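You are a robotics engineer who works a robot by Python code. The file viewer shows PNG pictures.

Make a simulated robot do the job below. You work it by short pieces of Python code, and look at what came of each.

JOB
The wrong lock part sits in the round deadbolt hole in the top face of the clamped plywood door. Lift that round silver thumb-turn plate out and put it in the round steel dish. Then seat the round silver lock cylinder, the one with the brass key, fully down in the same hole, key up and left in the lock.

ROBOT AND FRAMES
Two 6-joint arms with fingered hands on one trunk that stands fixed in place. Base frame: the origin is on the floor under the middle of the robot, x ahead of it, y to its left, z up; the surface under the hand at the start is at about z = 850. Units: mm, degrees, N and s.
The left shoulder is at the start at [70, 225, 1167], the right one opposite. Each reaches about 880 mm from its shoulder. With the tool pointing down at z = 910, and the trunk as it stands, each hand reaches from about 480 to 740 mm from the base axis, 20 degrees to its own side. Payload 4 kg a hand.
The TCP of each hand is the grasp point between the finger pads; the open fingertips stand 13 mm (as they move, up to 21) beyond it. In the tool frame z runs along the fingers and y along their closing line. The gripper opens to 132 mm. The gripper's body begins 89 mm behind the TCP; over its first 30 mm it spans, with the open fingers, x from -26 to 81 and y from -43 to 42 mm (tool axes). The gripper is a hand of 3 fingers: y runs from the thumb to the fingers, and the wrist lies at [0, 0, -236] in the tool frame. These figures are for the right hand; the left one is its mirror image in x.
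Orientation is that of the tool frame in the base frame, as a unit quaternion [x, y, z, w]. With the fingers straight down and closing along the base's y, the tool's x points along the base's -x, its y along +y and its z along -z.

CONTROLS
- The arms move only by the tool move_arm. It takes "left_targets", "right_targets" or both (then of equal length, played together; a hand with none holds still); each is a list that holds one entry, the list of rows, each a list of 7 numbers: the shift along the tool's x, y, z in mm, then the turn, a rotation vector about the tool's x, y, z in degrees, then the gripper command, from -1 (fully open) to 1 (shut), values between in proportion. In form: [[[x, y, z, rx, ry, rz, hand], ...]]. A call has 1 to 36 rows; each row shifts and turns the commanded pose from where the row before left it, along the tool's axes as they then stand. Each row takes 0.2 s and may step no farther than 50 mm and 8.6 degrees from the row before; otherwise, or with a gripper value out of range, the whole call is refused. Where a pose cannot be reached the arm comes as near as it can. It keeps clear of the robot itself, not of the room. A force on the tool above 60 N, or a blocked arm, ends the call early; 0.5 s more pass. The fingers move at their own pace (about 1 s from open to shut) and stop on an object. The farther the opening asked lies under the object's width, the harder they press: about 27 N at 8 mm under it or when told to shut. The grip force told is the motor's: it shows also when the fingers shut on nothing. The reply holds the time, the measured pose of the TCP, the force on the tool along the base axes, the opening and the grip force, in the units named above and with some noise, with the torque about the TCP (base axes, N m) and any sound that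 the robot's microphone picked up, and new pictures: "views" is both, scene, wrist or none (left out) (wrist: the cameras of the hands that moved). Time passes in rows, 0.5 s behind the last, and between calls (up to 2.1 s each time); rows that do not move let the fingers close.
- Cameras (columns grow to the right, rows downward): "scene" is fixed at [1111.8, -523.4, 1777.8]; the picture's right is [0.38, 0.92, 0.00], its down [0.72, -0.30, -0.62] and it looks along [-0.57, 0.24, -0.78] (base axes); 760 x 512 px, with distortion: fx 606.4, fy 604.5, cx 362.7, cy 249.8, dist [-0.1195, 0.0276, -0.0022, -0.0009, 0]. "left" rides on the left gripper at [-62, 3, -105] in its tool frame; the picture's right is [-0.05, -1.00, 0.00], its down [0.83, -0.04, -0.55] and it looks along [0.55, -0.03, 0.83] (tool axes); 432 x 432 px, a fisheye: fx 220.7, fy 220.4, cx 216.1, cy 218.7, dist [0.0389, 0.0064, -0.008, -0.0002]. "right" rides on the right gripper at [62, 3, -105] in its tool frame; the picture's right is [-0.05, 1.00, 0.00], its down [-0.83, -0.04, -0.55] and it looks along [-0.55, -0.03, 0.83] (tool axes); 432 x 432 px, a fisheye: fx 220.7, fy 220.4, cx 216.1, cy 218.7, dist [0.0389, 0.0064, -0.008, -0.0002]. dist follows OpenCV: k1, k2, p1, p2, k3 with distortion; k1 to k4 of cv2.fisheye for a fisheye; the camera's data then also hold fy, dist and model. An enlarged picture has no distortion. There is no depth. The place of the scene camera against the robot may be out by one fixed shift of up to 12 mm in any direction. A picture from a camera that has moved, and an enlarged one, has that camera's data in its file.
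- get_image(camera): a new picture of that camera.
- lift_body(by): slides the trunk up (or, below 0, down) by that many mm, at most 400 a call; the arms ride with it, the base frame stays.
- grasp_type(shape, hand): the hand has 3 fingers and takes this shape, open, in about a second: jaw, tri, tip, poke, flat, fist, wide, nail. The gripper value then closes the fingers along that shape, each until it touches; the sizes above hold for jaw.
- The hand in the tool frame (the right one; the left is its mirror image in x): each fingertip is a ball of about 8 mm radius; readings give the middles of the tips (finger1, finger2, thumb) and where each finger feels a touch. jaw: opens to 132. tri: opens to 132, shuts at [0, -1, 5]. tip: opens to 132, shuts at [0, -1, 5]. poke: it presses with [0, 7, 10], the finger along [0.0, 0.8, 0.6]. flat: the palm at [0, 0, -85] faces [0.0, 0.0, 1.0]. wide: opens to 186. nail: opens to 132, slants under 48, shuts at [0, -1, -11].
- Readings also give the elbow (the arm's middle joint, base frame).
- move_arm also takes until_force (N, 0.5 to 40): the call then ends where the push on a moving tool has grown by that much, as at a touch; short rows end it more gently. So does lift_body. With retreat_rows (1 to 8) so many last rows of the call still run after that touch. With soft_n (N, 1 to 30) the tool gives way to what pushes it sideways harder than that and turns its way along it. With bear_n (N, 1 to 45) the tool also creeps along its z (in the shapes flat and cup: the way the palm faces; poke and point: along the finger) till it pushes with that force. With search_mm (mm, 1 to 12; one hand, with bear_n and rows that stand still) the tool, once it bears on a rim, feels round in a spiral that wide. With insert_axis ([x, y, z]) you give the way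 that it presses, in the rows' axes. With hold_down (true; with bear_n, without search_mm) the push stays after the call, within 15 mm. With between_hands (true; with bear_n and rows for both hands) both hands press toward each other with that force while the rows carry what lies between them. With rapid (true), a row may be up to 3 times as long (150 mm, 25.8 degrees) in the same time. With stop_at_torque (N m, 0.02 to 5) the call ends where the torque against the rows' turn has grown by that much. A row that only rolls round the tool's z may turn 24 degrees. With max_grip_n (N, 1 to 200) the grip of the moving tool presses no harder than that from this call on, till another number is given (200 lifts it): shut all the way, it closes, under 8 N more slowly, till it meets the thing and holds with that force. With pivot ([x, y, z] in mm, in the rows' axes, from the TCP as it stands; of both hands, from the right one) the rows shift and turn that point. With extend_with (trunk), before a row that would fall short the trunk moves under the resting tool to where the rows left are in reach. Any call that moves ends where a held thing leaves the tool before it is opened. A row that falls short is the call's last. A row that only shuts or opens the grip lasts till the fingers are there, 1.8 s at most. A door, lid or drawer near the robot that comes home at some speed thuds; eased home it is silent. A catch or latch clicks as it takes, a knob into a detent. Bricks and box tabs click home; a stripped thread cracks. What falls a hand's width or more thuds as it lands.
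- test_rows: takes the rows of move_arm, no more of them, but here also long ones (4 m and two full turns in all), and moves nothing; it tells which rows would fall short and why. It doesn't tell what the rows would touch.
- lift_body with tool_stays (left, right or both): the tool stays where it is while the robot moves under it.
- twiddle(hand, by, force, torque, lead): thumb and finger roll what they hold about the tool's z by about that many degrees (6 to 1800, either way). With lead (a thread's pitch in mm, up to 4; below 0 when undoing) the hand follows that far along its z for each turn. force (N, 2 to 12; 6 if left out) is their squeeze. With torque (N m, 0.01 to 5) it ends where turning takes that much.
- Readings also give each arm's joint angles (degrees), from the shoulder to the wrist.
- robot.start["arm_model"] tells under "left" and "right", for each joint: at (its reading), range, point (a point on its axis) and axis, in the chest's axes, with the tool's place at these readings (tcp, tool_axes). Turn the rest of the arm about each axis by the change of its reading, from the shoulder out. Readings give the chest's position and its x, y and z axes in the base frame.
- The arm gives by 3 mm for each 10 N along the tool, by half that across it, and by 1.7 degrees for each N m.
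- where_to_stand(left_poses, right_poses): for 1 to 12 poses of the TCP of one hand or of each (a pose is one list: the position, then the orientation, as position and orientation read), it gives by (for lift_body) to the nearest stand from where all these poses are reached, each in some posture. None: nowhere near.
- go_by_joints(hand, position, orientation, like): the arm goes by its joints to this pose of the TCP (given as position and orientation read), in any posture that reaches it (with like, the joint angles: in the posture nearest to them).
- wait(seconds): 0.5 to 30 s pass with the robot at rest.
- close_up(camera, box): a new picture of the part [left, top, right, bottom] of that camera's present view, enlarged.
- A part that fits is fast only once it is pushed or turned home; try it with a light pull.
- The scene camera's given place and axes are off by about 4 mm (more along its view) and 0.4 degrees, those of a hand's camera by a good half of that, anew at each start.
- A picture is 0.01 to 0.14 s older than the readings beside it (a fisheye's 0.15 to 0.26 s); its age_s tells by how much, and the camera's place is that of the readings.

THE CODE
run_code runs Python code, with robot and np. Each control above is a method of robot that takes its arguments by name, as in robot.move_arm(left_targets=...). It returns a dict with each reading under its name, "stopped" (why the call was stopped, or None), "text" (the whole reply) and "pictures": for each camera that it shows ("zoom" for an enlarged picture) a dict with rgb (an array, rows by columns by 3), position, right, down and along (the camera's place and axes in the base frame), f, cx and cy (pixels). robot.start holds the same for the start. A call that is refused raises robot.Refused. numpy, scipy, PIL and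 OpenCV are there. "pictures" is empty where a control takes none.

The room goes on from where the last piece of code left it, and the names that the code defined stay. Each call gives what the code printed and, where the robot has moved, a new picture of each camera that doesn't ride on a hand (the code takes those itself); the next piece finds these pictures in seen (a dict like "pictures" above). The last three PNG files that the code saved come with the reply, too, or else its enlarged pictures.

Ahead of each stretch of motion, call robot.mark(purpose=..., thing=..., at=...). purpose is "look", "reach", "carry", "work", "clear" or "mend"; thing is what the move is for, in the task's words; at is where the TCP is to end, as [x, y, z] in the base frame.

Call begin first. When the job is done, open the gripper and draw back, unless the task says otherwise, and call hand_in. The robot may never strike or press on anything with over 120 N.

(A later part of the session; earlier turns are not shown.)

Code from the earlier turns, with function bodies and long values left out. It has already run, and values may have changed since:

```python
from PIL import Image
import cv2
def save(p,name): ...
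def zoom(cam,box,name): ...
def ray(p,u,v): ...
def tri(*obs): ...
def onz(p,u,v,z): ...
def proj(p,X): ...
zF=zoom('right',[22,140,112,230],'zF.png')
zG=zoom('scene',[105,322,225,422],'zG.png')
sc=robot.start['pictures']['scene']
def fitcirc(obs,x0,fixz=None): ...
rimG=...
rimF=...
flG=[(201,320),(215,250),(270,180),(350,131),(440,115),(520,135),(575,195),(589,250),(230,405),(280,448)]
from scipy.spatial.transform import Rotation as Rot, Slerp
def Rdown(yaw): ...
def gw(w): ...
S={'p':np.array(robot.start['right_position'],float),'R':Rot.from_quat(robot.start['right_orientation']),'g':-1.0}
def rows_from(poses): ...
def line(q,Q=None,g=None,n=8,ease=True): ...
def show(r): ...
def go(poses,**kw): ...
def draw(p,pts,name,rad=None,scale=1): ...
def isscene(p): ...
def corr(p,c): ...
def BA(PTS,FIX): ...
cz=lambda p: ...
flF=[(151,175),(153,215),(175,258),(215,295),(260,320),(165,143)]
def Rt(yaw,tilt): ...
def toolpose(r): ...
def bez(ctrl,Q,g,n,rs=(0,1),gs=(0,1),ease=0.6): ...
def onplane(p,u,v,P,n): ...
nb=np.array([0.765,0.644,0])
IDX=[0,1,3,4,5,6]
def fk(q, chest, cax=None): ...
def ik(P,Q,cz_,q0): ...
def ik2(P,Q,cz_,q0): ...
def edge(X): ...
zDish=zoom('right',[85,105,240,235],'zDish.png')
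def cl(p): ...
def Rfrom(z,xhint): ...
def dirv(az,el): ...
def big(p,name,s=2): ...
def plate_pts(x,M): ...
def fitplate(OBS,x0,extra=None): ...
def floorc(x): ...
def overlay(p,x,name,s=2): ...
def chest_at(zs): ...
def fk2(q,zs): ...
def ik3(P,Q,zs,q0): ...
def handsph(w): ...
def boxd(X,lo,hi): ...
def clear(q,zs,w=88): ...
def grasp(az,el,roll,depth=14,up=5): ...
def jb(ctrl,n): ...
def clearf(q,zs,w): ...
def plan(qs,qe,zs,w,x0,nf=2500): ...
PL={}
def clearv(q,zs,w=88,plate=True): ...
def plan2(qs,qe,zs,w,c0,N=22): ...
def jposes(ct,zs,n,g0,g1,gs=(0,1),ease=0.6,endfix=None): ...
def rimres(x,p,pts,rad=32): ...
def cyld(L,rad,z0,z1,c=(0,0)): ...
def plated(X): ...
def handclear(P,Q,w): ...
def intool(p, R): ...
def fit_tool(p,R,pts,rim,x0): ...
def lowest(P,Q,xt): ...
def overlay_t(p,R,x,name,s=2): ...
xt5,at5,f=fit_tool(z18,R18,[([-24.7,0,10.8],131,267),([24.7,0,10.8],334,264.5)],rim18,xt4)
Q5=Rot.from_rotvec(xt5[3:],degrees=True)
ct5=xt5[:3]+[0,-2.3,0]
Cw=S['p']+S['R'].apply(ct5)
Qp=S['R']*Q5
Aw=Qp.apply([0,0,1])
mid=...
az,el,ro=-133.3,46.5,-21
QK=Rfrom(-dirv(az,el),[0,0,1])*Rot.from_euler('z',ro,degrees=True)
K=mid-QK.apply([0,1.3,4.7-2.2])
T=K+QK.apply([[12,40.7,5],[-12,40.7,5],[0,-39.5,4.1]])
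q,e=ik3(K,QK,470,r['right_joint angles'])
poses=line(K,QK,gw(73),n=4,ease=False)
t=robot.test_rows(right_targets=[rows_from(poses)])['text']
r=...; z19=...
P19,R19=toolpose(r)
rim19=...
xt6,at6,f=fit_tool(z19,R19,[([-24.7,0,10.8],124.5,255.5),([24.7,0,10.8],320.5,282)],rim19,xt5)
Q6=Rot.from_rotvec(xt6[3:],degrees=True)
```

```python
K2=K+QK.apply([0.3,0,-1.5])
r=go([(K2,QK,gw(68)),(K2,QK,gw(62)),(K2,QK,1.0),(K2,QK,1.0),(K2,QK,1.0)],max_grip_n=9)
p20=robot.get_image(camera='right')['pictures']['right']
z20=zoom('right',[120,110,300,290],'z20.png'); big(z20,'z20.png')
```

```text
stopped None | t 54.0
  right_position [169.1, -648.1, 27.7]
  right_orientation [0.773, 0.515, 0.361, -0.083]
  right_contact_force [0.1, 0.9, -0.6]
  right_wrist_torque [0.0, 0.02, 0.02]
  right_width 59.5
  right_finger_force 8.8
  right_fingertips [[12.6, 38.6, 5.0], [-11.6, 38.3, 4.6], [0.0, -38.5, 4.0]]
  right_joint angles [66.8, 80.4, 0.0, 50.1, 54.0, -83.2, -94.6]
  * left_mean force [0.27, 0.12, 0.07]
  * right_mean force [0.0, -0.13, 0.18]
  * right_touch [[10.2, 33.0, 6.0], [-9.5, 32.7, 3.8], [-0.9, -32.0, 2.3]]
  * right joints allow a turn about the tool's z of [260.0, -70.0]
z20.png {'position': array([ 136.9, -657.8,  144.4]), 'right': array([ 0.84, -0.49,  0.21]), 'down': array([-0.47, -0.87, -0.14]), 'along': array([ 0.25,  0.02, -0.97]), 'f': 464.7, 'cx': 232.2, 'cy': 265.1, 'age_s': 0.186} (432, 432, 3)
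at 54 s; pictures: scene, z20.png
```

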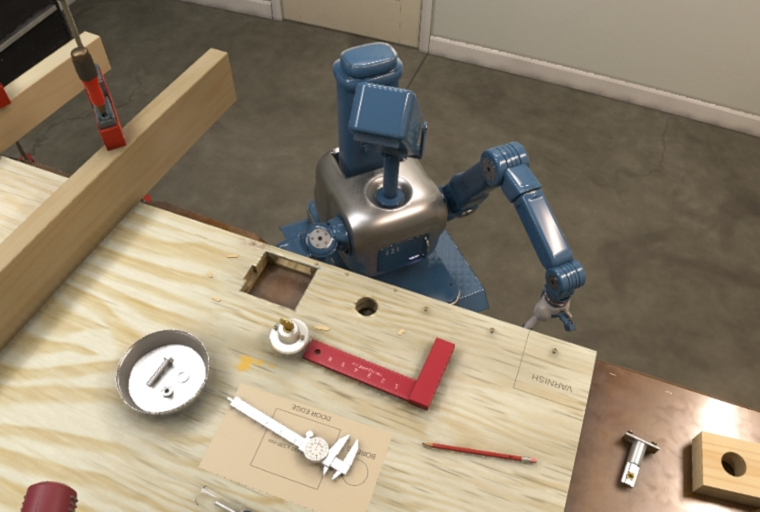

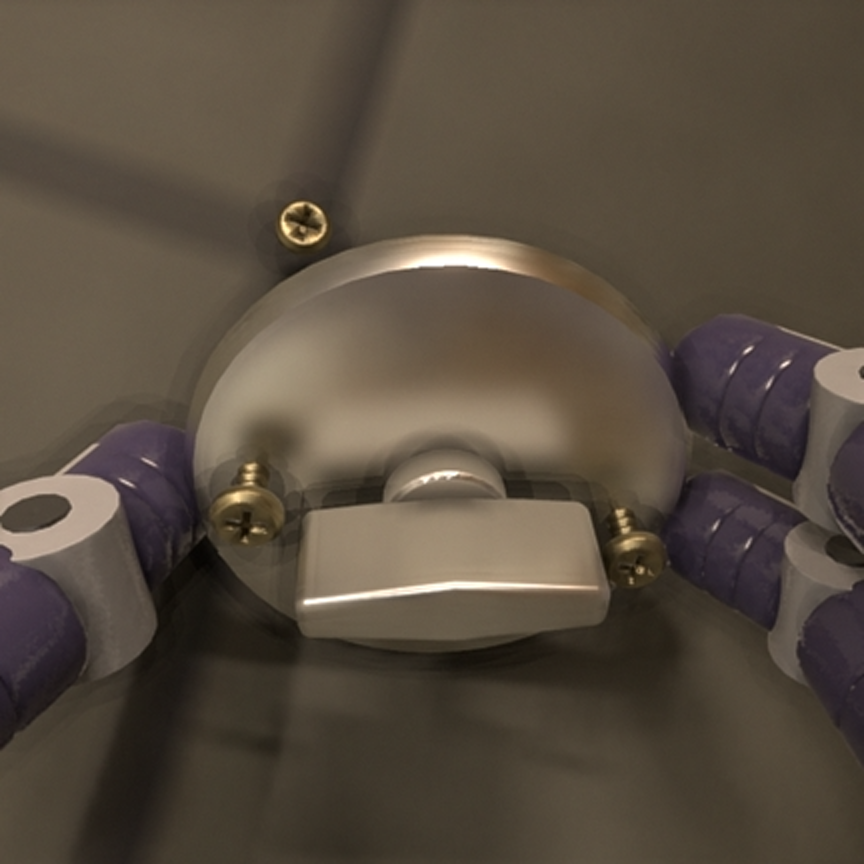

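```python
QL=Rfrom(-dirv(-145,35),[0,0,1])*Rot.from_euler('z',-14,degrees=True); PLf=np.array([138,-622,43.])
poses=bez([K2+[-2,0,9],[155,-638,43],PLf],QL,1.0,8,rs=(0,0.8))
q=r['right_joint angles']
for P,Q,g in poses:
    q,e=ik3(P,Q,470,q); print(P.round(),round(lowest(P,Q,xt6)),handclear(P,Q,60)[1:],q.round(),round(e,1),round(643-edge(fk2(q,470)[0][5])/2**.5))
for zs in (470,510,550,590): print(zs,clearv(q,zs,60)[0].round())
t=robot.test_rows(right_targets=[rows_from(poses)])['text']; print(t)
```

```text
[ 169. -648.   32.] 3 [11. 16. 15.] [ 66.  80.   0.  50.  56. -85. -94.] 0.0 63
[ 166. -646.   36.] 7 [15. 21. 15.] [ 63.  80.   0.  50.  59. -87. -94.] 0.0 72
[ 161. -642.   39.] 11 [18. 30. 15.] [ 59.  79.   0.  51.  64. -90. -94.] 0.0 84
[ 155. -638.   41.] 13 [21. 41.  4.] [ 54.  78.   0.  52.  71. -94. -93.] 0.0 100
[ 150. -633.   42.] 14 [23. 48.  3.] [ 49.  76.   0.  53.  78. -98. -93.] 0.0 116
[ 144. -628.   43.] 14 [24. 55.  3.] [  45.   74.    0.   54.   83. -101.  -92.] 0.0 130
[ 140. -624.   43.] 14 [25. 59.  3.] [  46.   75.    0.   55.   82. -101.  -93.] 0.0 135
[ 138. -622.   43.] 14 [25. 62.  3.] [  46.   75.    0.   56.   81. -101.  -94.] 0.0 139
470 [ 25.  68. 276. 210. 388. 143. 531.]
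510 [ 65.  52. 238. 171. 351. 182. 530.]
550 [105.  46. 199. 132. 314. 220. 530.]
590 [145.  46. 161.  93. 277. 259. 529.]
every row is in reach
right fingertips at the last pose, as now bent (base frame): [[170.0, -641.0, 57.0], [162.0, -653.0, 38.0], [114.0, -592.0, 33.0]]
at 54 s; pictures: scene
```

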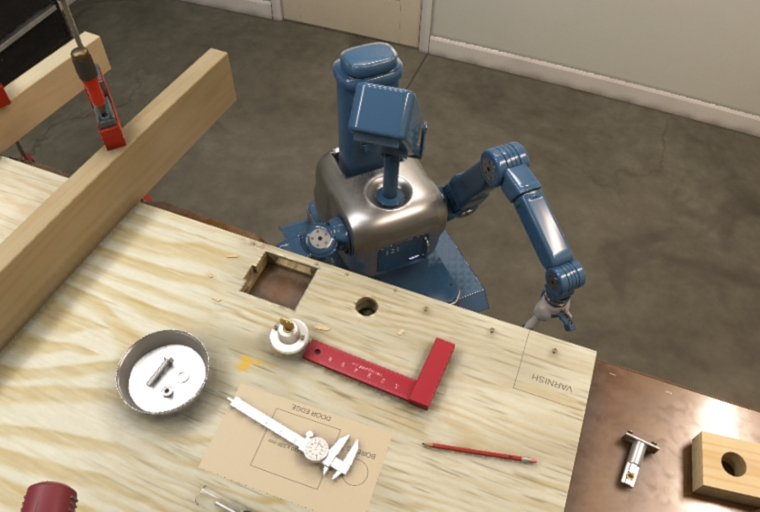

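```python
r=go(poses)
p21=robot.get_image(camera='right')['pictures']['right']
z21=zoom('right',[120,110,300,290],'z21.png')
def side(a,b,name='cmp.png'): Image.fromarray(np.hstack([cv2.resize(x['rgb'],None,fx=1.6,fy=1.6,interpolation=cv2.INTER_CUBIC) for x in (a,b)])).save(name)
def shift(a,b,box=(100,225,340,320)):
    g=lambda z: cv2.Laplacian(cv2.GaussianBlur(cv2.cvtColor(z['rgb'],cv2.COLOR_RGB2GRAY).astype(np.float32),(0,0),1.2),cv2.CV_32F)
    out=[]
    for (u,v) in ((123,258),(317,281)):
        T=g(a)[v-22:v+22,u-22:u+22]; Sg=g(b)[v-52:v+52,u-52:u+52]; m=cv2.matchTemplate(Sg,T,cv2.TM_CCOEFF_NORMED); k=np.unravel_index(m.argmax(),m.shape); out.append((int(k[1]-30),int(k[0]-30),round(float(m.max()),2)))
    return out
side(z20,z21); print(shift(z20,z21))
```

```text
stopped None | t 56.1
  right_position [135.6, -622.1, 42.5]
  right_orientation [0.808, 0.367, 0.453, -0.082]
  right_contact_force [0.1, -0.1, -0.8]
  right_wrist_torque [-0.01, 0.01, 0.02]
  right_width 59.8
  right_finger_force 8.7
  right_fingertips [[12.5, 38.2, 4.3], [-11.6, 38.3, 4.6], [0.0, -38.5, 4.0]]
  right_joint angles [47.0, 75.8, 0.0, 56.4, 80.2, -100.2, -94.4]
  * right_touch [[10.1, 32.6, 5.0], [-8.8, 33.1, 4.0], [-1.0, -31.3, 1.4]]
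  * right joints allow a turn about the tool's z of [260.0, -70.0]
z21.png {'position': array([  88.2, -641.6,  153.7]), 'right': array([ 0.65, -0.74,  0.16]), 'down': array([-0.67, -0.66, -0.35]), 'along': array([ 0.36,  0.12, -0.92]), 'f': 464.7, 'cx': 232.2, 'cy': 265.1, 'age_s': 0.171} (432, 432, 3)
[(-1, 1, 0.85), (0, 0, 0.86)]
at 56 s; pictures: scene, z21.png, cmp.png
```

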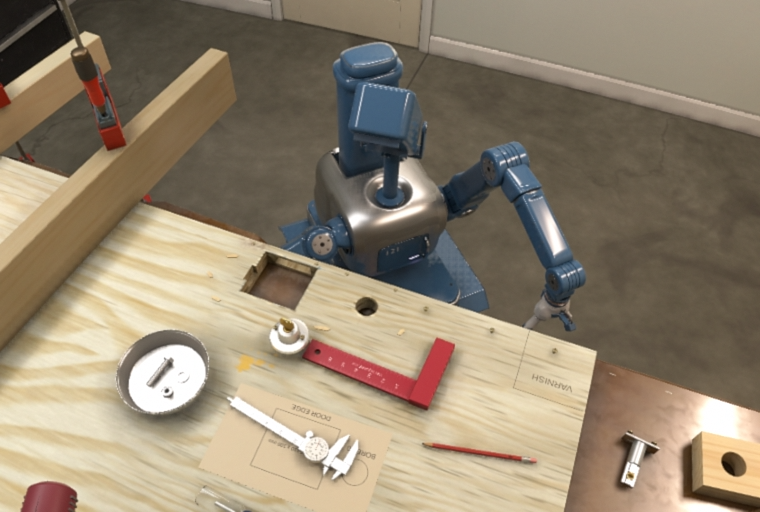

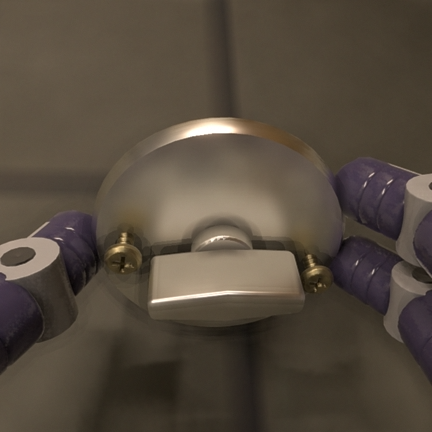

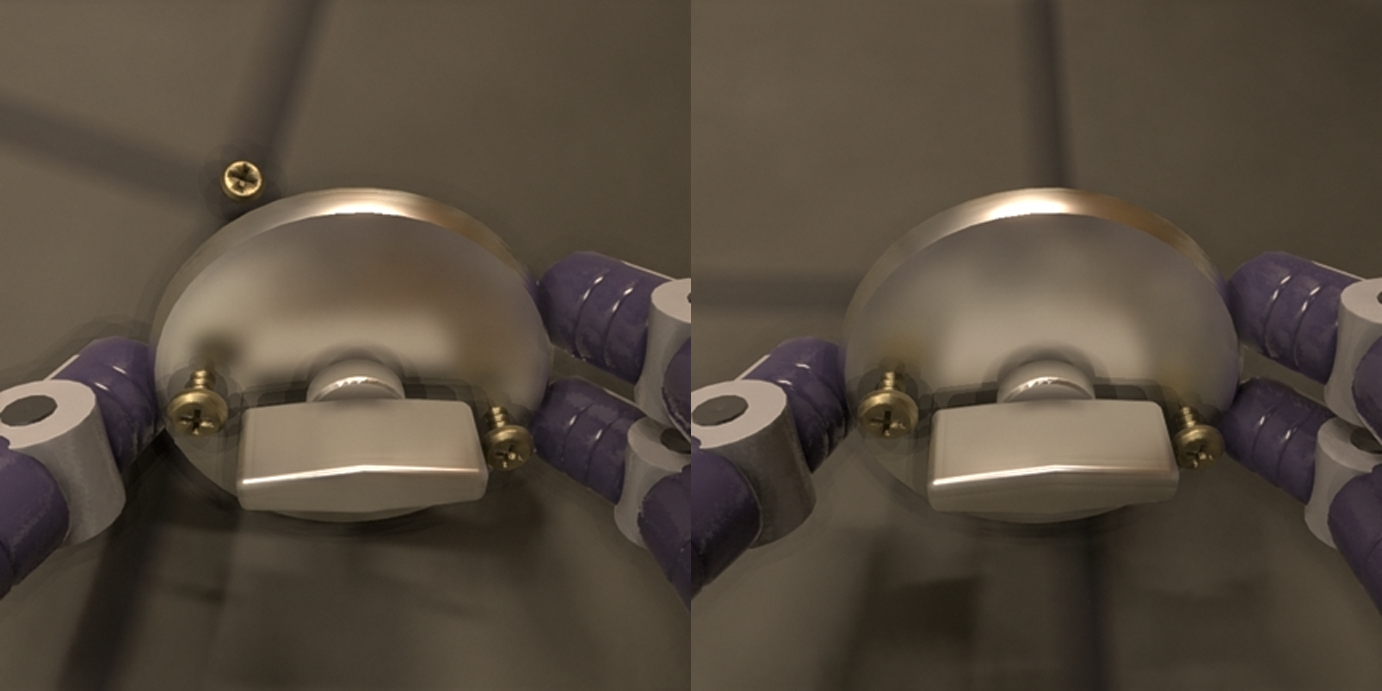

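```python
r=robot.wait(seconds=5); show(r)
z22=zoom('right',[120,110,300,290],'z22.png'); print(shift(z20,z22)); side(z21,z22)
```

```text
stopped None | t 61.1
  right_position [135.5, -622.0, 42.6]
  right_orientation [0.807, 0.368, 0.453, -0.085]
  right_contact_force [-0.5, 0.3, -0.6]
  right_wrist_torque [0.02, 0.02, -0.01]
  right_width 59.8
  right_finger_force 8.9
  right_fingertips [[12.5, 38.2, 4.3], [-11.6, 38.3, 4.6], [0.0, -38.5, 4.0]]
  right_joint angles [46.9, 75.7, 0.0, 56.3, 80.2, -100.2, -94.4]
  * left_mean force [0.11, -0.11, 0.05]
  * right_mean force [0.0, -0.05, -1.08]
  * right_touch [[9.9, 32.8, 5.4], [-8.8, 33.5, 4.3], [-1.5, -32.2, 2.2]]
z22.png {'position': array([  88.3, -641.6,  153.8]), 'right': array([ 0.65, -0.74,  0.16]), 'down': array([-0.67, -0.66, -0.35]), 'along': array([ 0.36,  0.12, -0.92]), 'f': 464.7, 'cx': 232.2, 'cy': 265.1, 'age_s': 0.173} (432, 432, 3)
[(-1, 1, 0.85), (0, 0, 0.86)]
at 61 s; pictures: scene, z22.png, cmp.png
```

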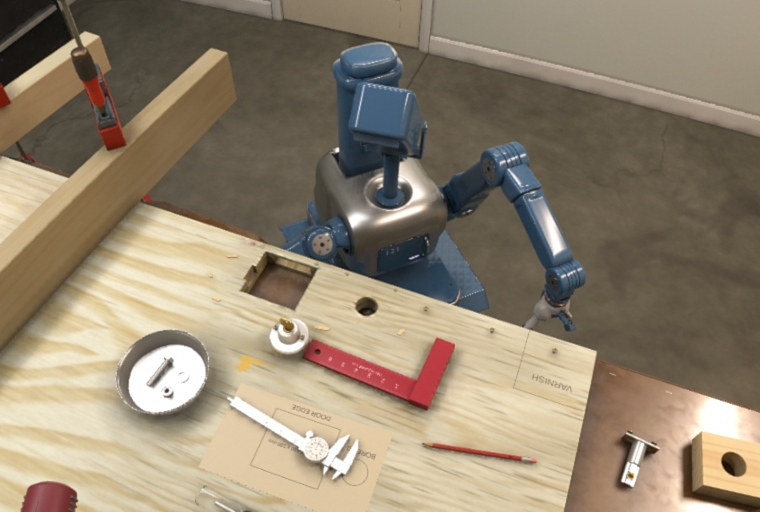

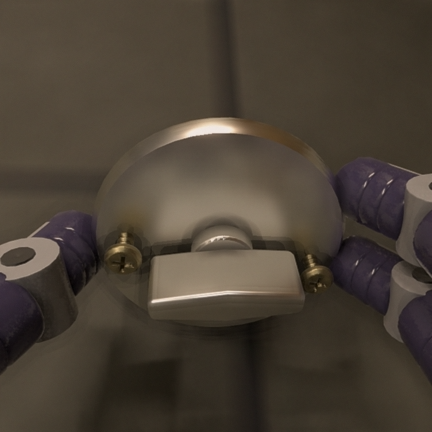

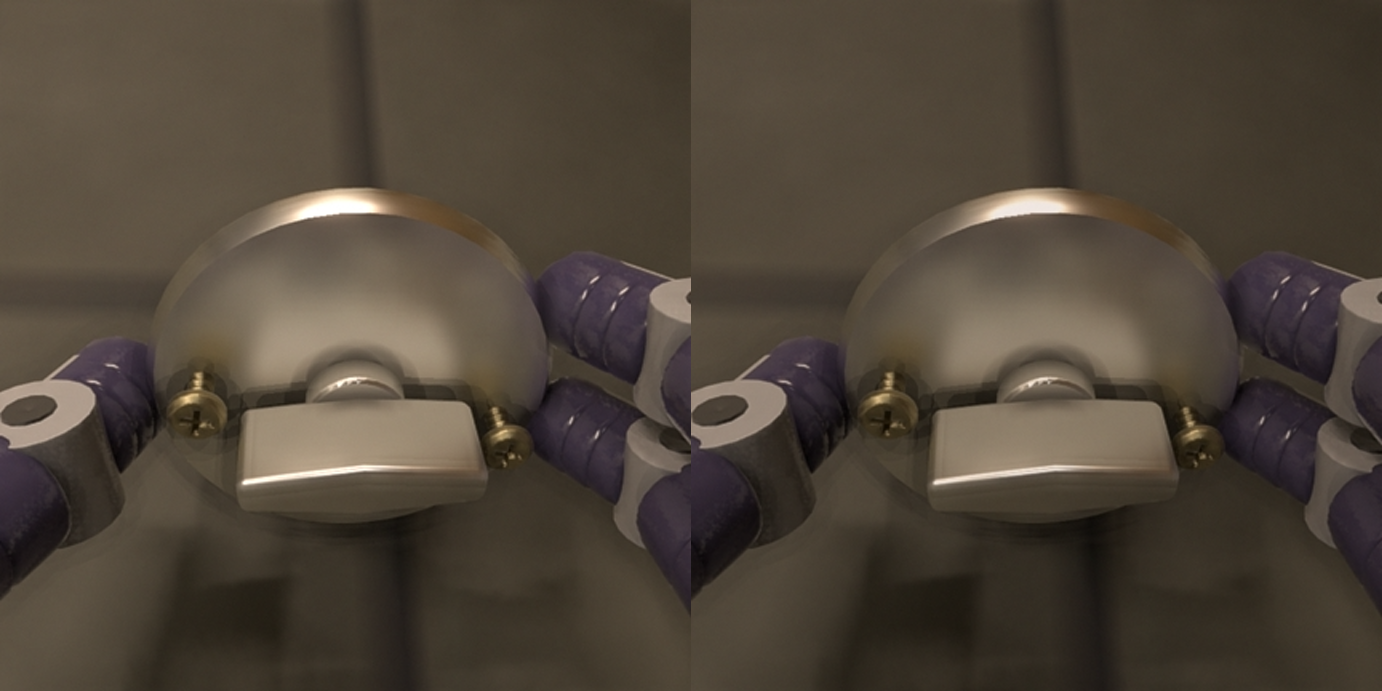

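```python
r=robot.lift_body(by=120); show(r); print(r['chest position'])
z23=zoom('right',[120,110,300,290],'z23.png'); print(shift(z20,z23))
S['p']=0.5*(np.array(r['right_position'])+np.array([135.6,-622.1,162.5])); 
handsph0=handsph
def handsph(w): return np.vstack([handsph0(w),[0,0,4,35],[0,0,24,18]])
qs=np.array(r['right_joint angles'],float); qe=np.array([162,6,0,138,-3,-23,-55.])
c0=[np.array(c)[IDX] for c in PL[590][1:-1][::-1]]
for c,j7 in zip(c0,(-85,-70,-60)): c[5]=j7
ctb,J=plan2(qs,qe,590,60,c0); print(J)
for q in jb(ctb,15):
    c,t,T=clearv(q,590,60); print(q.round(),t.round(),T.apply([0,0,1]),c.round())
for zs in (590,700,800,900,1000,1100,1166): print(zs,clearv(qe,zs,60)[0].round())
```

```text
stopped None | t 63.1
  right_position [136.8, -622.4, 163.2]
  right_orientation [0.808, 0.368, 0.453, -0.084]
  right_contact_force [-0.1, 0.6, -2.5]
  right_wrist_torque [0.03, -0.01, 0.04]
  right_width 59.8
  right_finger_force 9.4
  right_fingertips [[12.5, 38.2, 4.3], [-11.6, 38.3, 4.6], [0.0, -38.5, 4.0]]
  right_joint angles [48.0, 76.6, 0.0, 56.9, 78.8, -99.7, -94.6]
  * right_touch [[9.6, 32.3, 5.2], [-9.2, 32.9, 3.9], [-1.3, -32.3, 1.2]]
[11.2, -0.4, 586.7]
z23.png {'position': array([  89.1, -642.3,  274.2]), 'right': array([ 0.65, -0.74,  0.16]), 'down': array([-0.67, -0.66, -0.35]), 'along': array([ 0.36,  0.12, -0.92]), 'f': 464.7, 'cx': 232.2, 'cy': 265.1, 'age_s': 0.157} (432, 432, 3)
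[(-1, 1, 0.8), (0, 0, 0.74)]
2730.524858645332
[  48.   77.    0.   57.   79. -100.  -95.] [ 136. -620.  166.] [ 0.67  0.47 -0.58] [128.  50. 156.  88. 275. 259. 530.]
[ 57.  73.   0.  69.  80. -97. -87.] [ 196. -554.  145.] [ 0.76  0.48 -0.44] [109.  57. 155.  92. 279. 230. 507.]
[ 65.  68.   0.  78.  83. -92. -80.] [ 261. -497.  128.] [ 0.78  0.49 -0.38] [ 92.  51. 153.  97. 281. 171. 421.]
[ 72.  61.   0.  84.  86. -84. -74.] [ 322. -440.  114.] [ 0.76  0.53 -0.38] [ 77.  50. 149. 107. 281. 117. 340.]
[ 78.  54.   0.  87.  87. -76. -69.] [ 375. -378.  103.] [ 0.68  0.6  -0.42] [ 66.  58. 141. 123. 281.  66. 267.]
[ 83.  45.   0.  89.  87. -67. -65.] [ 414. -313.   97.] [ 0.55  0.69 -0.47] [ 60.  57. 130. 144. 281.  51. 211.]
[ 88.  35.   0.  91.  84. -58. -62.] [ 436. -248.   98.] [ 0.38  0.75 -0.55] [ 60.  48. 115. 166. 281.  56. 180.]
[ 93.  26.   0.  93.  78. -50. -60.] [ 442. -192.  104.] [ 0.18  0.76 -0.63] [ 66.  53.  94. 188. 281.  71. 162.]
[ 99.  16.   0.  95.  70. -43. -59.] [ 436. -151.  116.] [-0.    0.7  -0.72] [ 78.  75.  71. 207. 281.  71. 169.]
[105.   8.   0.  98.  60. -37. -58.] [ 426. -133.  133.] [-0.15  0.57 -0.81] [ 95. 111.  54. 220. 281.  60. 143.]
[113.   1.   0. 103.  47. -32. -58.] [ 418. -136.  159.] [-0.22  0.4  -0.89] [120. 155.  54. 227. 281.  54. 136.]
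[122.  -3.   0. 109.  33. -28. -58.] [ 414. -158.  197.] [-0.22  0.22 -0.95] [156. 175.  76. 231. 281.  57. 143.]
[133.  -5.   0. 117.  19. -26. -58.] [ 410. -188.  247.] [-0.18  0.08 -0.98] [206. 191.  89. 230. 273.  75. 159.]
[146.  -2.   0. 126.   7. -24. -57.] [ 396. -214.  307.] [-0.1   0.02 -0.99] [265. 194.  89. 224. 246.  95. 188.]
[162.   6.   0. 138.  -3. -23. -55.] [ 366. -217.  366.] [ 0.    0.08 -1.  ] [324. 237.  70. 193. 181. 100. 239.]
590 [324. 237.  70. 193. 181. 100. 239.]
700 [434. 304.  54. 194. 157. 185. 237.]
800 [534. 381.  51. 194. 135. 275. 236.]
900 [634. 466.  52. 195. 123. 370. 245.]
1000 [734. 556.  62. 195. 124. 467. 246.]
1100 [834. 648.  80. 198. 139. 565. 261.]
1166 [900. 710.  89. 203. 171. 630. 282.]
at 63 s; pictures: scene, z23.png
```

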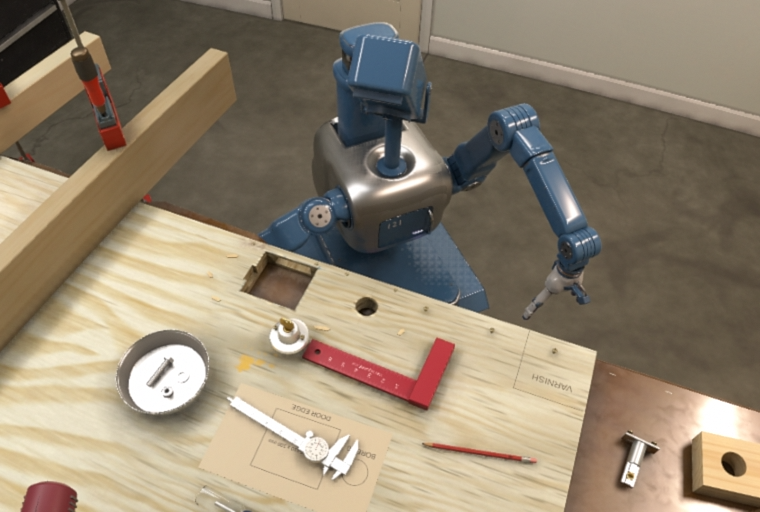

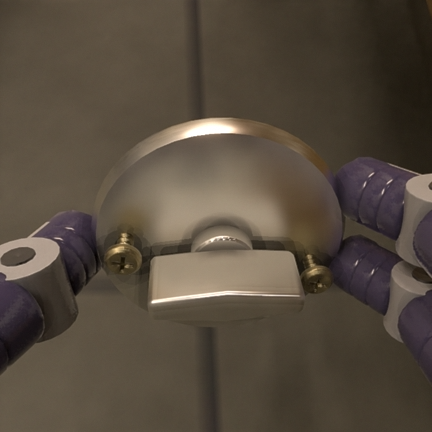

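```python
poses=jposes(ctb,590,36,1.0,1.0,ease=0.75)
rows=np.array(rows_from(poses)); print(np.linalg.norm(rows[:,:3],axis=1).max(),np.linalg.norm(rows[:,3:6],axis=1).max())
t=robot.test_rows(right_targets=[rows.tolist()])['text']; print(t)
if t.startswith('every') and np.linalg.norm(rows[:,:3],axis=1).max()<50 and np.linalg.norm(rows[:,3:6],axis=1).max()<8.6:
    r=go(poses); print(S['p'],r['right_elbow'])
    z24=zoom('right',[120,110,300,290],'z24.png'); print(shift(z20,z24)); side(z23,z24)
```

```text
47.66959960982077 8.733362253641188
every row is in reach
right fingertips at the last pose, as now bent (base frame): [[378.0, -178.0, 365.0], [398.0, -192.0, 363.0], [345.0, -248.0, 360.0]]
at 63 s; pictures: scene
```

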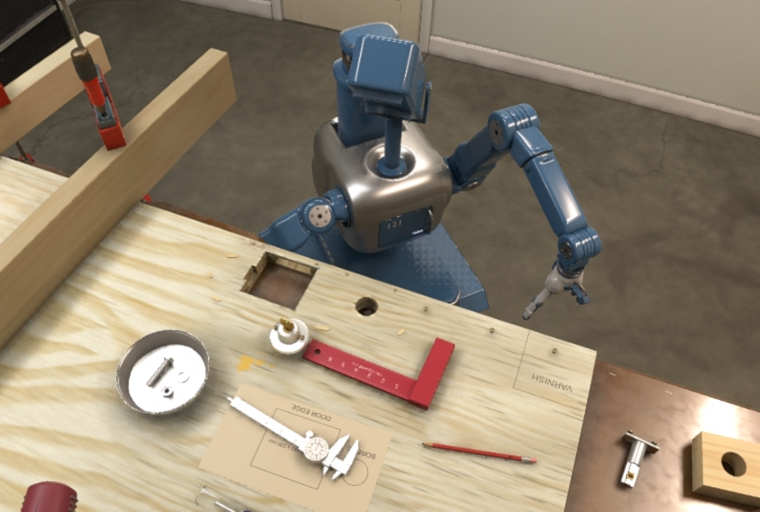

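```python
poses=jposes(ctb,590,36,1.0,1.0,ease=0.6)
rows=np.array(rows_from(poses)); print(np.linalg.norm(rows[:,:3],axis=1).max(),np.linalg.norm(rows[:,3:6],axis=1).max())
r=go(poses); print(S['p'],r['right_elbow'])
z24=zoom('right',[120,110,300,290],'z24.png'); print(shift(z20,z24)); side(z23,z24)
```

```text
45.26687853094234 8.211069088512213
stopped None | t 70.9
  right_position [366.6, -217.4, 365.4]
  right_orientation [0.294, 0.955, 0.037, -0.012]
  right_contact_force [-0.4, 0.1, -1.2]
  right_wrist_torque [0.03, -0.03, -0.02]
  right_width 59.1
  right_finger_force 9.6
  right_fingertips [[12.5, 38.2, 4.3], [-11.6, 38.3, 4.6], [0.0, -38.5, 4.0]]
  right_joint angles [161.4, 5.6, 0.0, 137.9, -2.1, -22.5, -55.8]
  * right_touch [[10.6, 31.8, 5.3], [-9.1, 32.9, 3.5], [-0.6, -33.0, 0.4]]
  * right joints allow a turn about the tool's z of [230.0, -110.0]
[ 365.89 -216.79  366.38] [205.0, -256.9, 886.0]
z24.png {'position': array([ 317.4, -189.3,  473.1]), 'right': array([0.6 , 0.79, 0.06]), 'down': array([ 0.66, -0.54,  0.51]), 'along': array([ 0.44, -0.27, -0.86]), 'f': 464.7, 'cx': 232.2, 'cy': 265.1, 'age_s': 0.178} (432, 432, 3)
[(0, 5, 0.51), (1, -1, 0.48)]
at 71 s; pictures: scene, z24.png, cmp.png
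```

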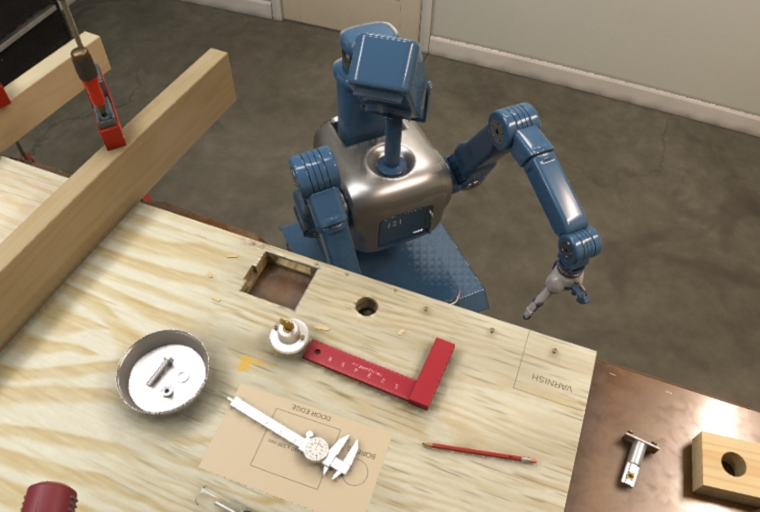

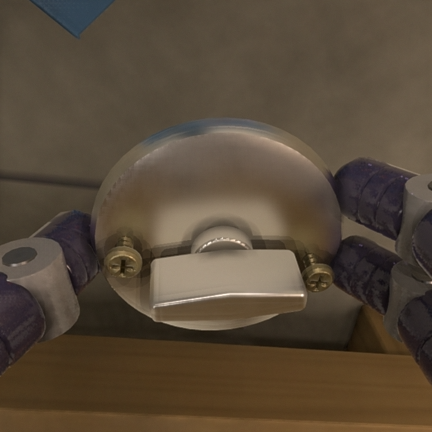

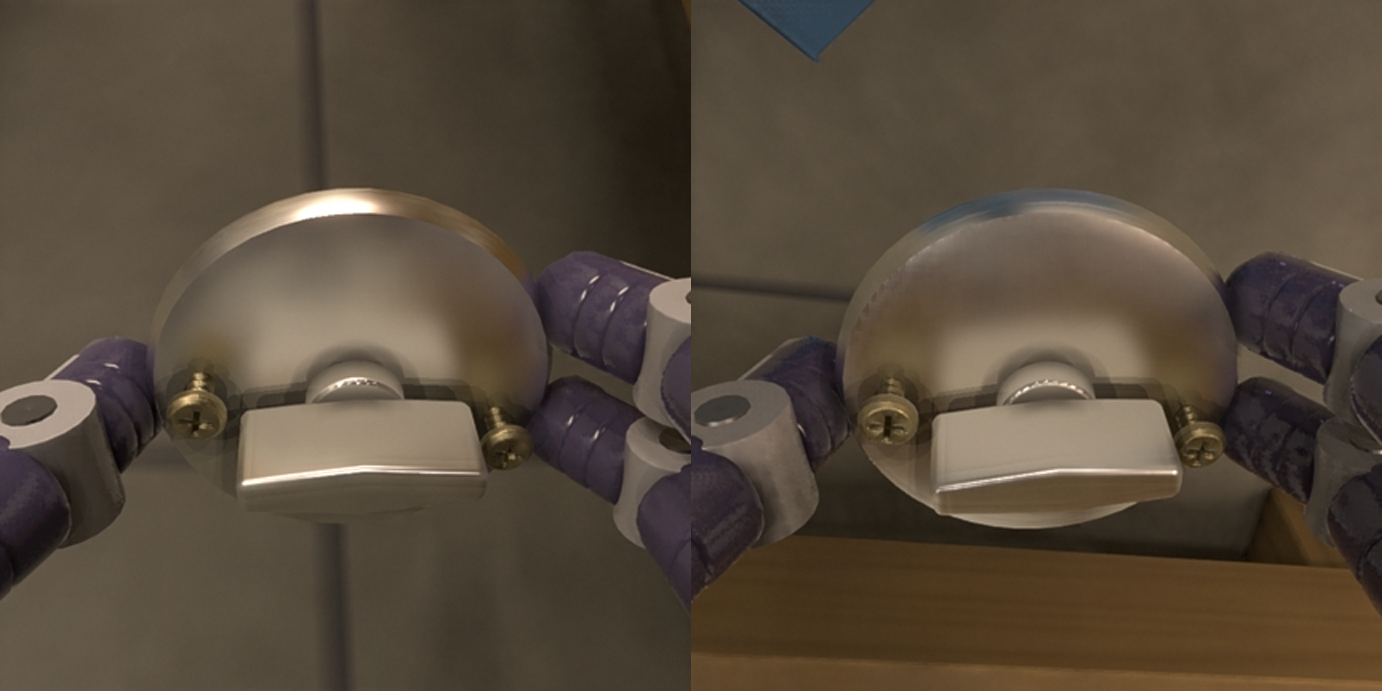

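```python
r=robot.lift_body(by=288); show(r)
z25=zoom('right',[120,110,300,290],'z25.png'); sh=shift(z24,z25); print(sh)
S['p']=S['p']+[0,0,288]
if r['stopped'] is None and r['right_width']>57 and max(abs(sh[0][1]),abs(sh[1][1]))<=4:
    r=robot.lift_body(by=288); show(r); S['p']=S['p']+[0,0,288]; print(r['chest position'])
    z25=zoom('right',[120,110,300,290],'z25.png'); print(shift(z24,z25))
side(z24,z25)
```

```text
stopped None | t 74.9
  right_position [368.3, -215.4, 652.7]
  right_orientation [0.294, 0.955, 0.037, -0.012]
  right_contact_force [-0.6, 0.0, -1.1]
  right_wrist_torque [-0.02, -0.01, -0.01]
  right_width 59.1
  right_finger_force 9.0
  right_fingertips [[12.5, 38.2, 4.3], [-11.6, 38.3, 4.6], [0.0, -38.5, 4.0]]
  right_joint angles [162.4, 5.5, 0.0, 138.8, -1.8, -22.7, -55.9]
  * right_touch [[10.0, 31.5, 5.5], [-9.6, 33.5, 3.8], [-0.3, -32.0, -0.2]]
z25.png {'position': array([ 320. , -188.4,  760.7]), 'right': array([0.6 , 0.8 , 0.06]), 'down': array([ 0.66, -0.54,  0.51]), 'along': array([ 0.44, -0.27, -0.86]), 'f': 464.7, 'cx': 232.2, 'cy': 265.1, 'age_s': 0.157} (432, 432, 3)
[(0, 0, 0.86), (0, 0, 0.81)]
stopped None | t 78.9
  right_position [368.6, -216.5, 939.3]
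  right_orientation [0.293, 0.955, 0.038, -0.013]
  right_contact_force [1.0, -0.4, -1.3]
  right_wrist_torque [0.02, -0.01, 0.0]
  right_width 58.8
  right_finger_force 9.5
  right_fingertips [[12.5, 38.2, 4.3], [-11.6, 38.3, 4.6], [0.0, -38.5, 4.0]]
  right_joint angles [162.3, 5.9, 0.0, 139.7, -2.9, -21.6, -55.0]
  * right_touch [[9.5, 32.6, 4.7], [-8.8, 32.6, 4.0], [-0.6, -32.3, -0.2]]
[22.3, 1.5, 1166.7]
z25.png {'position': array([ 318.6, -187.8, 1047. ]), 'right': array([0.6 , 0.8 , 0.06]), 'down': array([ 0.66, -0.54,  0.51]), 'along': array([ 0.44, -0.27, -0.86]), 'f': 464.7, 'cx': 232.2, 'cy': 265.1, 'age_s': 0.162} (432, 432, 3)
[(0, 0, 0.62), (0, 0, 0.61)]
at 79 s; pictures: scene, z25.png, cmp.png
```

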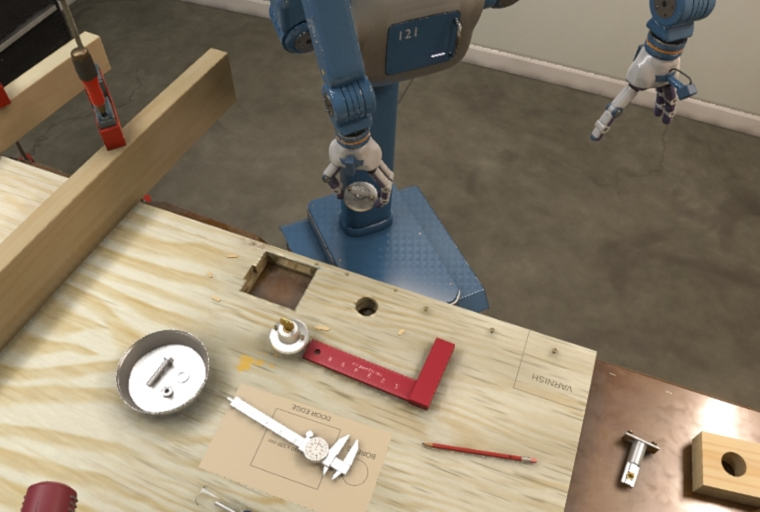

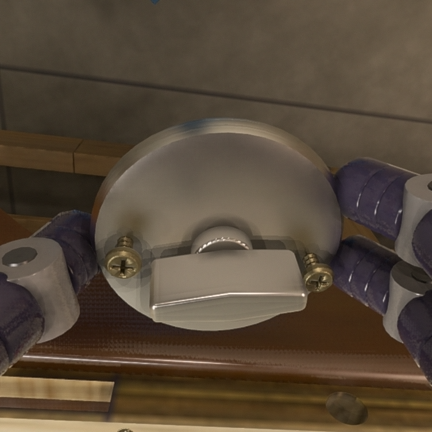

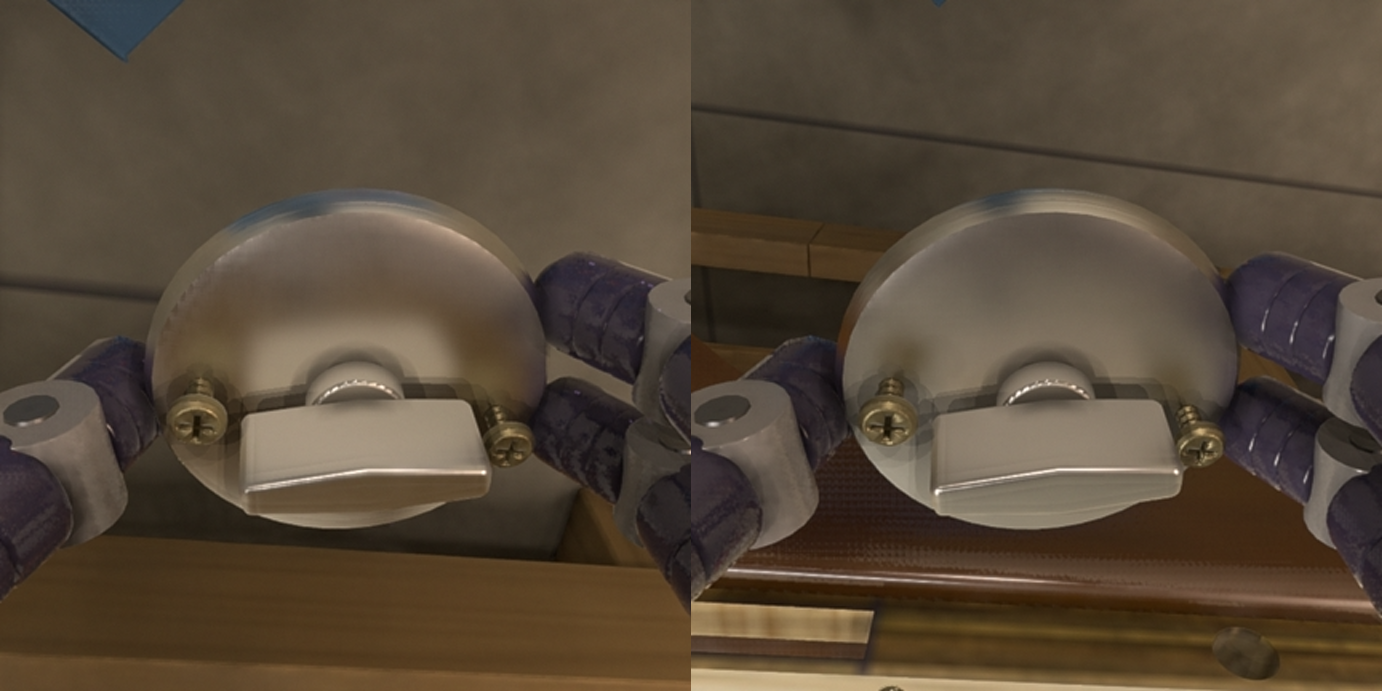

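```python
P25,R25=toolpose(r); S['p']=0.5*(P25+np.array([367.5,-216.5,940.5]))
rim25=[(94,240),(105,200),(140,160),(185,138),(228,133),(275,142),(315,170),(339,210),(341,245),(105,280),(215,329),(260,322)]
xt7,at7,f=fit_tool(z25,R25,[([-24.7,0,10.8],123,266),([24.7,0,10.8],319,282)],[(u,v,32,0) for u,v in rim25],xt6); print(xt7,at7,f)
overlay_t(z25,R25,xt7,'a.png')
print('dish check',tri((cz(zDish),303,257),(cz(zG),470,268)),tri((cz(zDish),259,308),(cz(zG),393,345)),tri((cz(zDish),192,281),(cz(zG),301,317)),tri((cz(zDish),248,203),(cz(zG),407,184)))
rimD=[(51,228),(66,170),(115,125),(185,105),(265,116),(340,158),(395,220),(62,285),(100,335),(145,367)]
print('rim',fitcirc([(cz(zG),rimG),(cz(zF),rimF),(cz(zDish),rimD)],[585,-647,926,74])[0])
flD=[(116,250),(112,200),(130,160),(165,130),(135,290),(175,322),(230,342)]
print('floor',fitcirc([(cz(zG),flG),(cz(zF),flF),(cz(zDish),flD)],[585,-647,898,62]))
```

```text
[ -1.29   2.46  -1.67 116.14 149.02   0.1 ] [-0.12  0.1  -0.99] [-0.34  0.3  -0.03  0.32  0.19 -0.2  -0.09  0.16  0.08 -0.04 -0.61 -0.16
  0.63  0.54 -0.33  0.16]
dish check (array([ 593.07, -622.44,  901.78]), [0.75, 0.75]) (array([ 613.96, -650.69,  907.69]), [0.56, 0.56]) (array([ 592.12, -676.42,  906.8 ]), [0.63, 0.63]) (array([ 558.17, -634.99,  908.52]), [0.33, 0.33])
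rim [ 585.19 -647.22  926.38   74.15]
floor (array([ 587.11, -646.57,  899.35,   62.32]), array([ 0.9,  2. ,  1. ,  0.5,  0.2,  0.4, -0.2,  0.1,  0.1,  0.8, -1.1,
       -0.7, -0.1, -1. , -0.9,  0.5, -0.9, -1.5, -1.5, -0.7,  1.7,  0.9,
       -0.7]))
at 79 s; pictures: a.png
```

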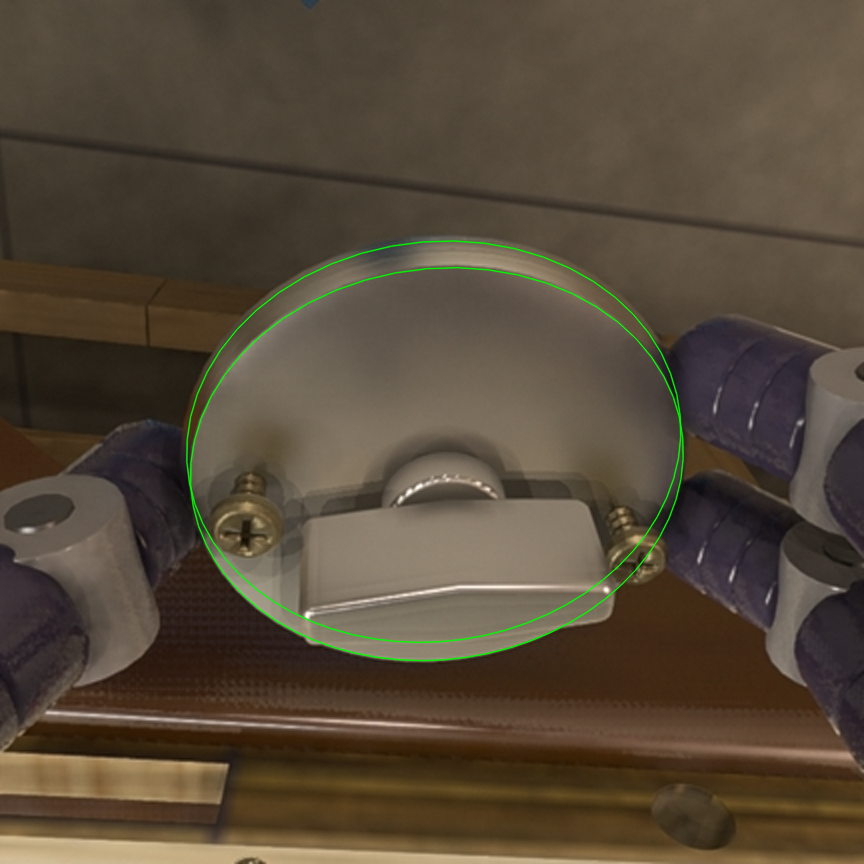

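```python
def Rlean(yaw,lx,ly):
    # lx, ly: the world's up direction in the tool frame
    up=np.array([lx,ly,-np.sqrt(1-lx*lx-ly*ly)])
    return Rdown(yaw)*Rot.align_vectors([[0,0,-1]],[up])[0]
QD=Rlean(-127,-0.12,0.15); cpl=np.array([-1.3,0.2,-1.7])
print('plate axis',QD.apply(at7),'tool z',QD.apply([0,0,1]))
DC=np.array([585.5,-647.0]); tgt=DC+35*np.array([-0.785,-0.62]); print(tgt)
PD=np.r_[tgt,930.5]-QD.apply(cpl)
for w in (60,70): T=PD+QD.apply([[12,w/2+8,5],[-12,w/2+8,5],[0,-w/2-8,4]]); print(np.hypot(*(T[:,:2]-DC).T),T[:,2])
poses=bez([[410,-300,950],[440,-480,965],[520,-630,985],PD+[0,0,40]],QD,1.0,24,ease=0.7)
q=r['right_joint angles']
for P,Q,g in poses[1::2]+[(PD,QD,1)]:
    q,e=ik3(P,Q,1166,q); print(P.round(),q.round(),round(e,1),'cyl',round(np.hypot(P[0]-595,P[1]+438)),'dish',round(np.hypot(*(P[:2]-DC))),clearv(q,1166,60)[0].round()[2:5])
rows=np.array(rows_from(poses)); print(np.linalg.norm(rows[:,:3],axis=1).max(),np.linalg.norm(rows[:,3:6],axis=1).max())
print(robot.test_rows(right_targets=[rows_from(poses+[(PD-[0,0,12],QD,1.0)])])['text'])
```

```text
plate axis [-0.04  0.03  1.  ] tool z [ 0.05 -0.19 -0.98]
[ 558.02 -668.7 ]
[36.37 53.71 56.79] [928.   930.88 919.02]
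[40.48 56.53 60.87] [928.75 931.63 918.27]
[ 376. -233.  942.] [163.  14.   0. 138. -23. -24. -36.] 0.0 cyl 300 dish 464 [ 78. 176. 171.]
[ 386. -261.  945.] [164.  26.   0. 136. -44. -31. -16.] 0.0 cyl 274 dish 435 [ 56. 128. 171.]
[ 399. -298.  949.] [166.  41.   0. 133. -59. -43.  -2.] 0.0 cyl 241 dish 396 [ 33.  59. 171.]
[ 414. -344.  953.] [170.  56.   0. 128. -70. -57.   6.] 0.0 cyl 204 dish 349 [ 21. -17. 171.]
[ 430. -395.  958.] [170.  61.   0. 120. -72. -64.  10.] 6.2 cyl 170 dish 296 [ 25. -43. 169.]
[ 449. -449.  963.] [170.  65.   0. 112. -74. -69.  13.] 7.2 cyl 147 dish 241 [ 30. -53. 165.]
[ 469. -502.  968.] [170.  68.   0. 103. -76. -71.  15.] 1.4 cyl 142 dish 186 [ 36. -56. 160.]
[ 490. -552.  972.] [163.  62.   0.  92. -70. -67.  16.] 0.0 cyl 155 dish 135 [ 40. -35. 169.]
[ 511. -595.  974.] [154.  57.   0.  80. -61. -63.  15.] 0.0 cyl 178 dish 91 [ 42.   1. 171.]
[ 530. -630.  974.] [144.  52.   0.  68. -51. -62.  13.] 0.0 cyl 203 dish 58 [ 42.  36. 171.]
[ 547. -654.  972.] [135.  48.   0.  57. -43. -63.  12.] 0.0 cyl 222 dish 39 [ 41.  65. 171.]
[ 559. -668.  969.] [128.  46.   0.  49. -36. -64.  10.] 0.0 cyl 233 dish 34 [ 37.  85. 171.]
[ 559. -668.  929.] [124.  46.   0.  49. -34. -59.  10.] 0.0 cyl 233 dish 34 [ -3.  88. 171.]
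28.77186462993661 5.451427006030549
every row is in reach
right fingertips at the last pose, as now bent (base frame): [[595.0, -683.0, 919.0], [580.0, -702.0, 922.0], [527.0, -647.0, 910.0]]
at 79 s; pictures: scene
```

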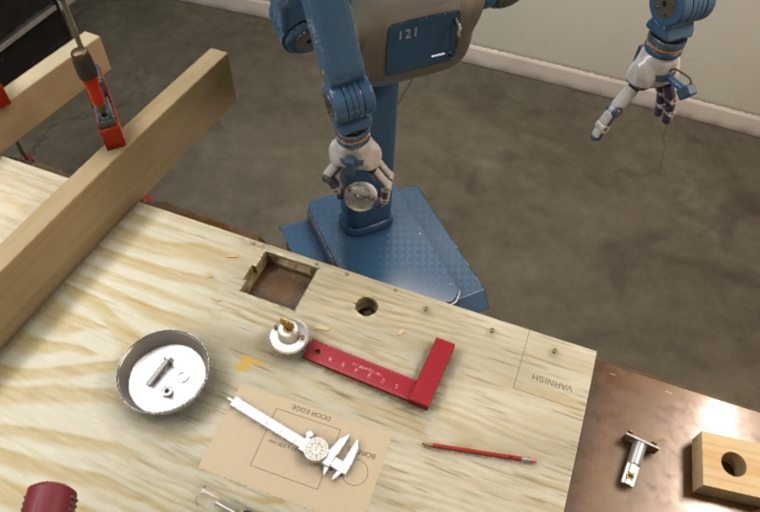

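```python
PB_=np.array([155.3,-613.8,886])-27*nb
for uv in ((112,140),(95,90),(84,55),(75,35),(62,0)): print(uv,onplane(cz(sc),*uv,PB_,nb))
def bard(q,zs=1166):
    pts=fk2(q,zs)[0]; X=np.vstack([pts[1]+(pts[3]-pts[1])*s for s in np.linspace(0,1,10)]+[pts[3]+(pts[5]-pts[3])*s for s in np.linspace(0,1,10)])
    return round(float(boxd(X,[30,-610,680],[130,-505,1600]).min()))
print('earlier passes',bard([155.6,55.5,0,74.9,-49.2,-61.9,-95.5]),bard([170,50,0,108,-57,-63,-34]))
for ctrl,rs in (([[470,-250,950],[495,-450,960],[505,-640,985]],(0,1)),([[490,-240,950],[505,-450,955],[495,-630,985]],(0.1,1))):
    poses=bez(ctrl+[PD+[0,0,40]],QD,1.0,24,ease=0.7,rs=rs)
    q=r['right_joint angles']
    for P,Q,g in poses[1::2]:
        q,e=ik3(P,Q,1166,q); print(P.round(),q.round(),round(e,1),'cyl',round(np.hypot(P[0]-595,P[1]+438)),'dish',round(np.hypot(*(P[:2]-DC))),'elbow',fk2(q,1166)[0][3].round(),bard(q))
    print()
```

```text
(112, 140) [ 131.86 -627.88 1036.2 ]
(95, 90) [ 127.74 -622.99 1148.63]
(84, 55) [ 124.34 -618.94 1218.13]
(75, 35) [ 125.79 -620.67 1258.24]
(62, 0) [ 125.21 -619.98 1320.99]
earlier passes 44 33
[ 385. -224.  942.] [161.   9.   0. 137. -10. -23. -46.] 0.0 cyl 300 dish 468 elbow [ 200. -274. 1459.] 241
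[ 408. -243.  945.] [160.  15.   0. 132. -23. -27. -32.] 0.0 cyl 270 dish 441 elbow [ 204. -307. 1450.] 211
[ 432. -276.  948.] [159.  24.   0. 127. -37. -33. -17.] 0.0 cyl 229 dish 401 elbow [ 201. -355. 1432.] 166
[ 453. -321.  952.] [160.  34.   0. 122. -49. -41.  -5.] 0.0 cyl 184 dish 352 elbow [ 190. -406. 1407.] 116
[ 470. -374.  957.] [161.  44.   0. 116. -57. -49.   4.] 0.0 cyl 141 dish 297 elbow [ 175. -448. 1376.] 72
[ 484. -430.  962.] [161.  51.   0. 108. -63. -56.   9.] 0.0 cyl 111 dish 239 elbow [ 162. -476. 1348.] 43
[ 496. -488.  966.] [161.  55.   0. 100. -65. -60.  13.] 0.0 cyl 111 dish 183 elbow [ 158. -490. 1330.] 32
[ 507. -542.  970.] [157.  56.   0.  90. -63. -62.  15.] 0.0 cyl 136 dish 131 elbow [ 166. -493. 1321.] 38
[ 518. -590.  973.] [152.  54.   0.  80. -59. -62.  15.] 0.0 cyl 170 dish 88 elbow [ 184. -488. 1317.] 57
[ 531. -629.  974.] [144.  52.   0.  68. -51. -62.  14.] 0.0 cyl 202 dish 58 elbow [ 210. -478. 1311.] 85
[ 545. -656.  972.] [136.  49.   0.  57. -43. -63.  12.] 0.0 cyl 223 dish 41 elbow [ 240. -467. 1298.] 111
[ 559. -668.  969.] [128.  46.   0.  49. -36. -64.  10.] 0.0 cyl 233 dish 34 elbow [ 263. -457. 1282.] 134

[ 386. -222.  941.] [161.   8.   0. 136.  -8. -24. -52.] 0.0 cyl 301 dish 470 elbow [ 202. -270. 1458.] 246
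[ 413. -238.  944.] [159.  13.   0. 130. -16. -28. -46.] 0.0 cyl 271 dish 444 elbow [ 211. -299. 1448.] 222
[ 440. -269.  947.] [158.  21.   0. 125. -29. -33. -32.] 0.0 cyl 230 dish 405 elbow [ 212. -341. 1433.] 184
[ 462. -313.  951.] [157.  31.   0. 119. -42. -39. -18.] 0.0 cyl 182 dish 356 elbow [ 204. -390. 1411.] 137
[ 479. -367.  955.] [158.  40.   0. 113. -52. -47.  -6.] 0.0 cyl 136 dish 299 elbow [ 188. -434. 1383.] 92
[ 491. -425.  960.] [159.  49.   0. 107. -59. -54.   2.] 0.0 cyl 105 dish 241 elbow [ 173. -467. 1355.] 57
[ 500. -484.  965.] [159.  54.   0.  99. -62. -59.   8.] 0.0 cyl 106 dish 184 elbow [ 165. -486. 1333.] 40
[ 508. -540.  969.] [157.  56.   0.  90. -62. -61.  12.] 0.0 cyl 134 dish 132 elbow [ 168. -492. 1322.] 40
[ 518. -589.  972.] [152.  55.   0.  80. -59. -62.  13.] 0.0 cyl 170 dish 89 elbow [ 183. -488. 1317.] 56
[ 530. -629.  973.] [144.  52.   0.  69. -52. -62.  13.] 0.0 cyl 202 dish 59 elbow [ 209. -479. 1311.] 83
[ 545. -656.  972.] [136.  49.   0.  58. -43. -62.  11.] 0.0 cyl 223 dish 42 elbow [ 239. -468. 1298.] 111
[ 559. -668.  969.] [128.  46.   0.  49. -36. -64.  10.] 0.0 cyl 233 dish 34 elbow [ 263. -457. 1282.] 134
at 79 s; pictures: none, as the robot has not moved
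```

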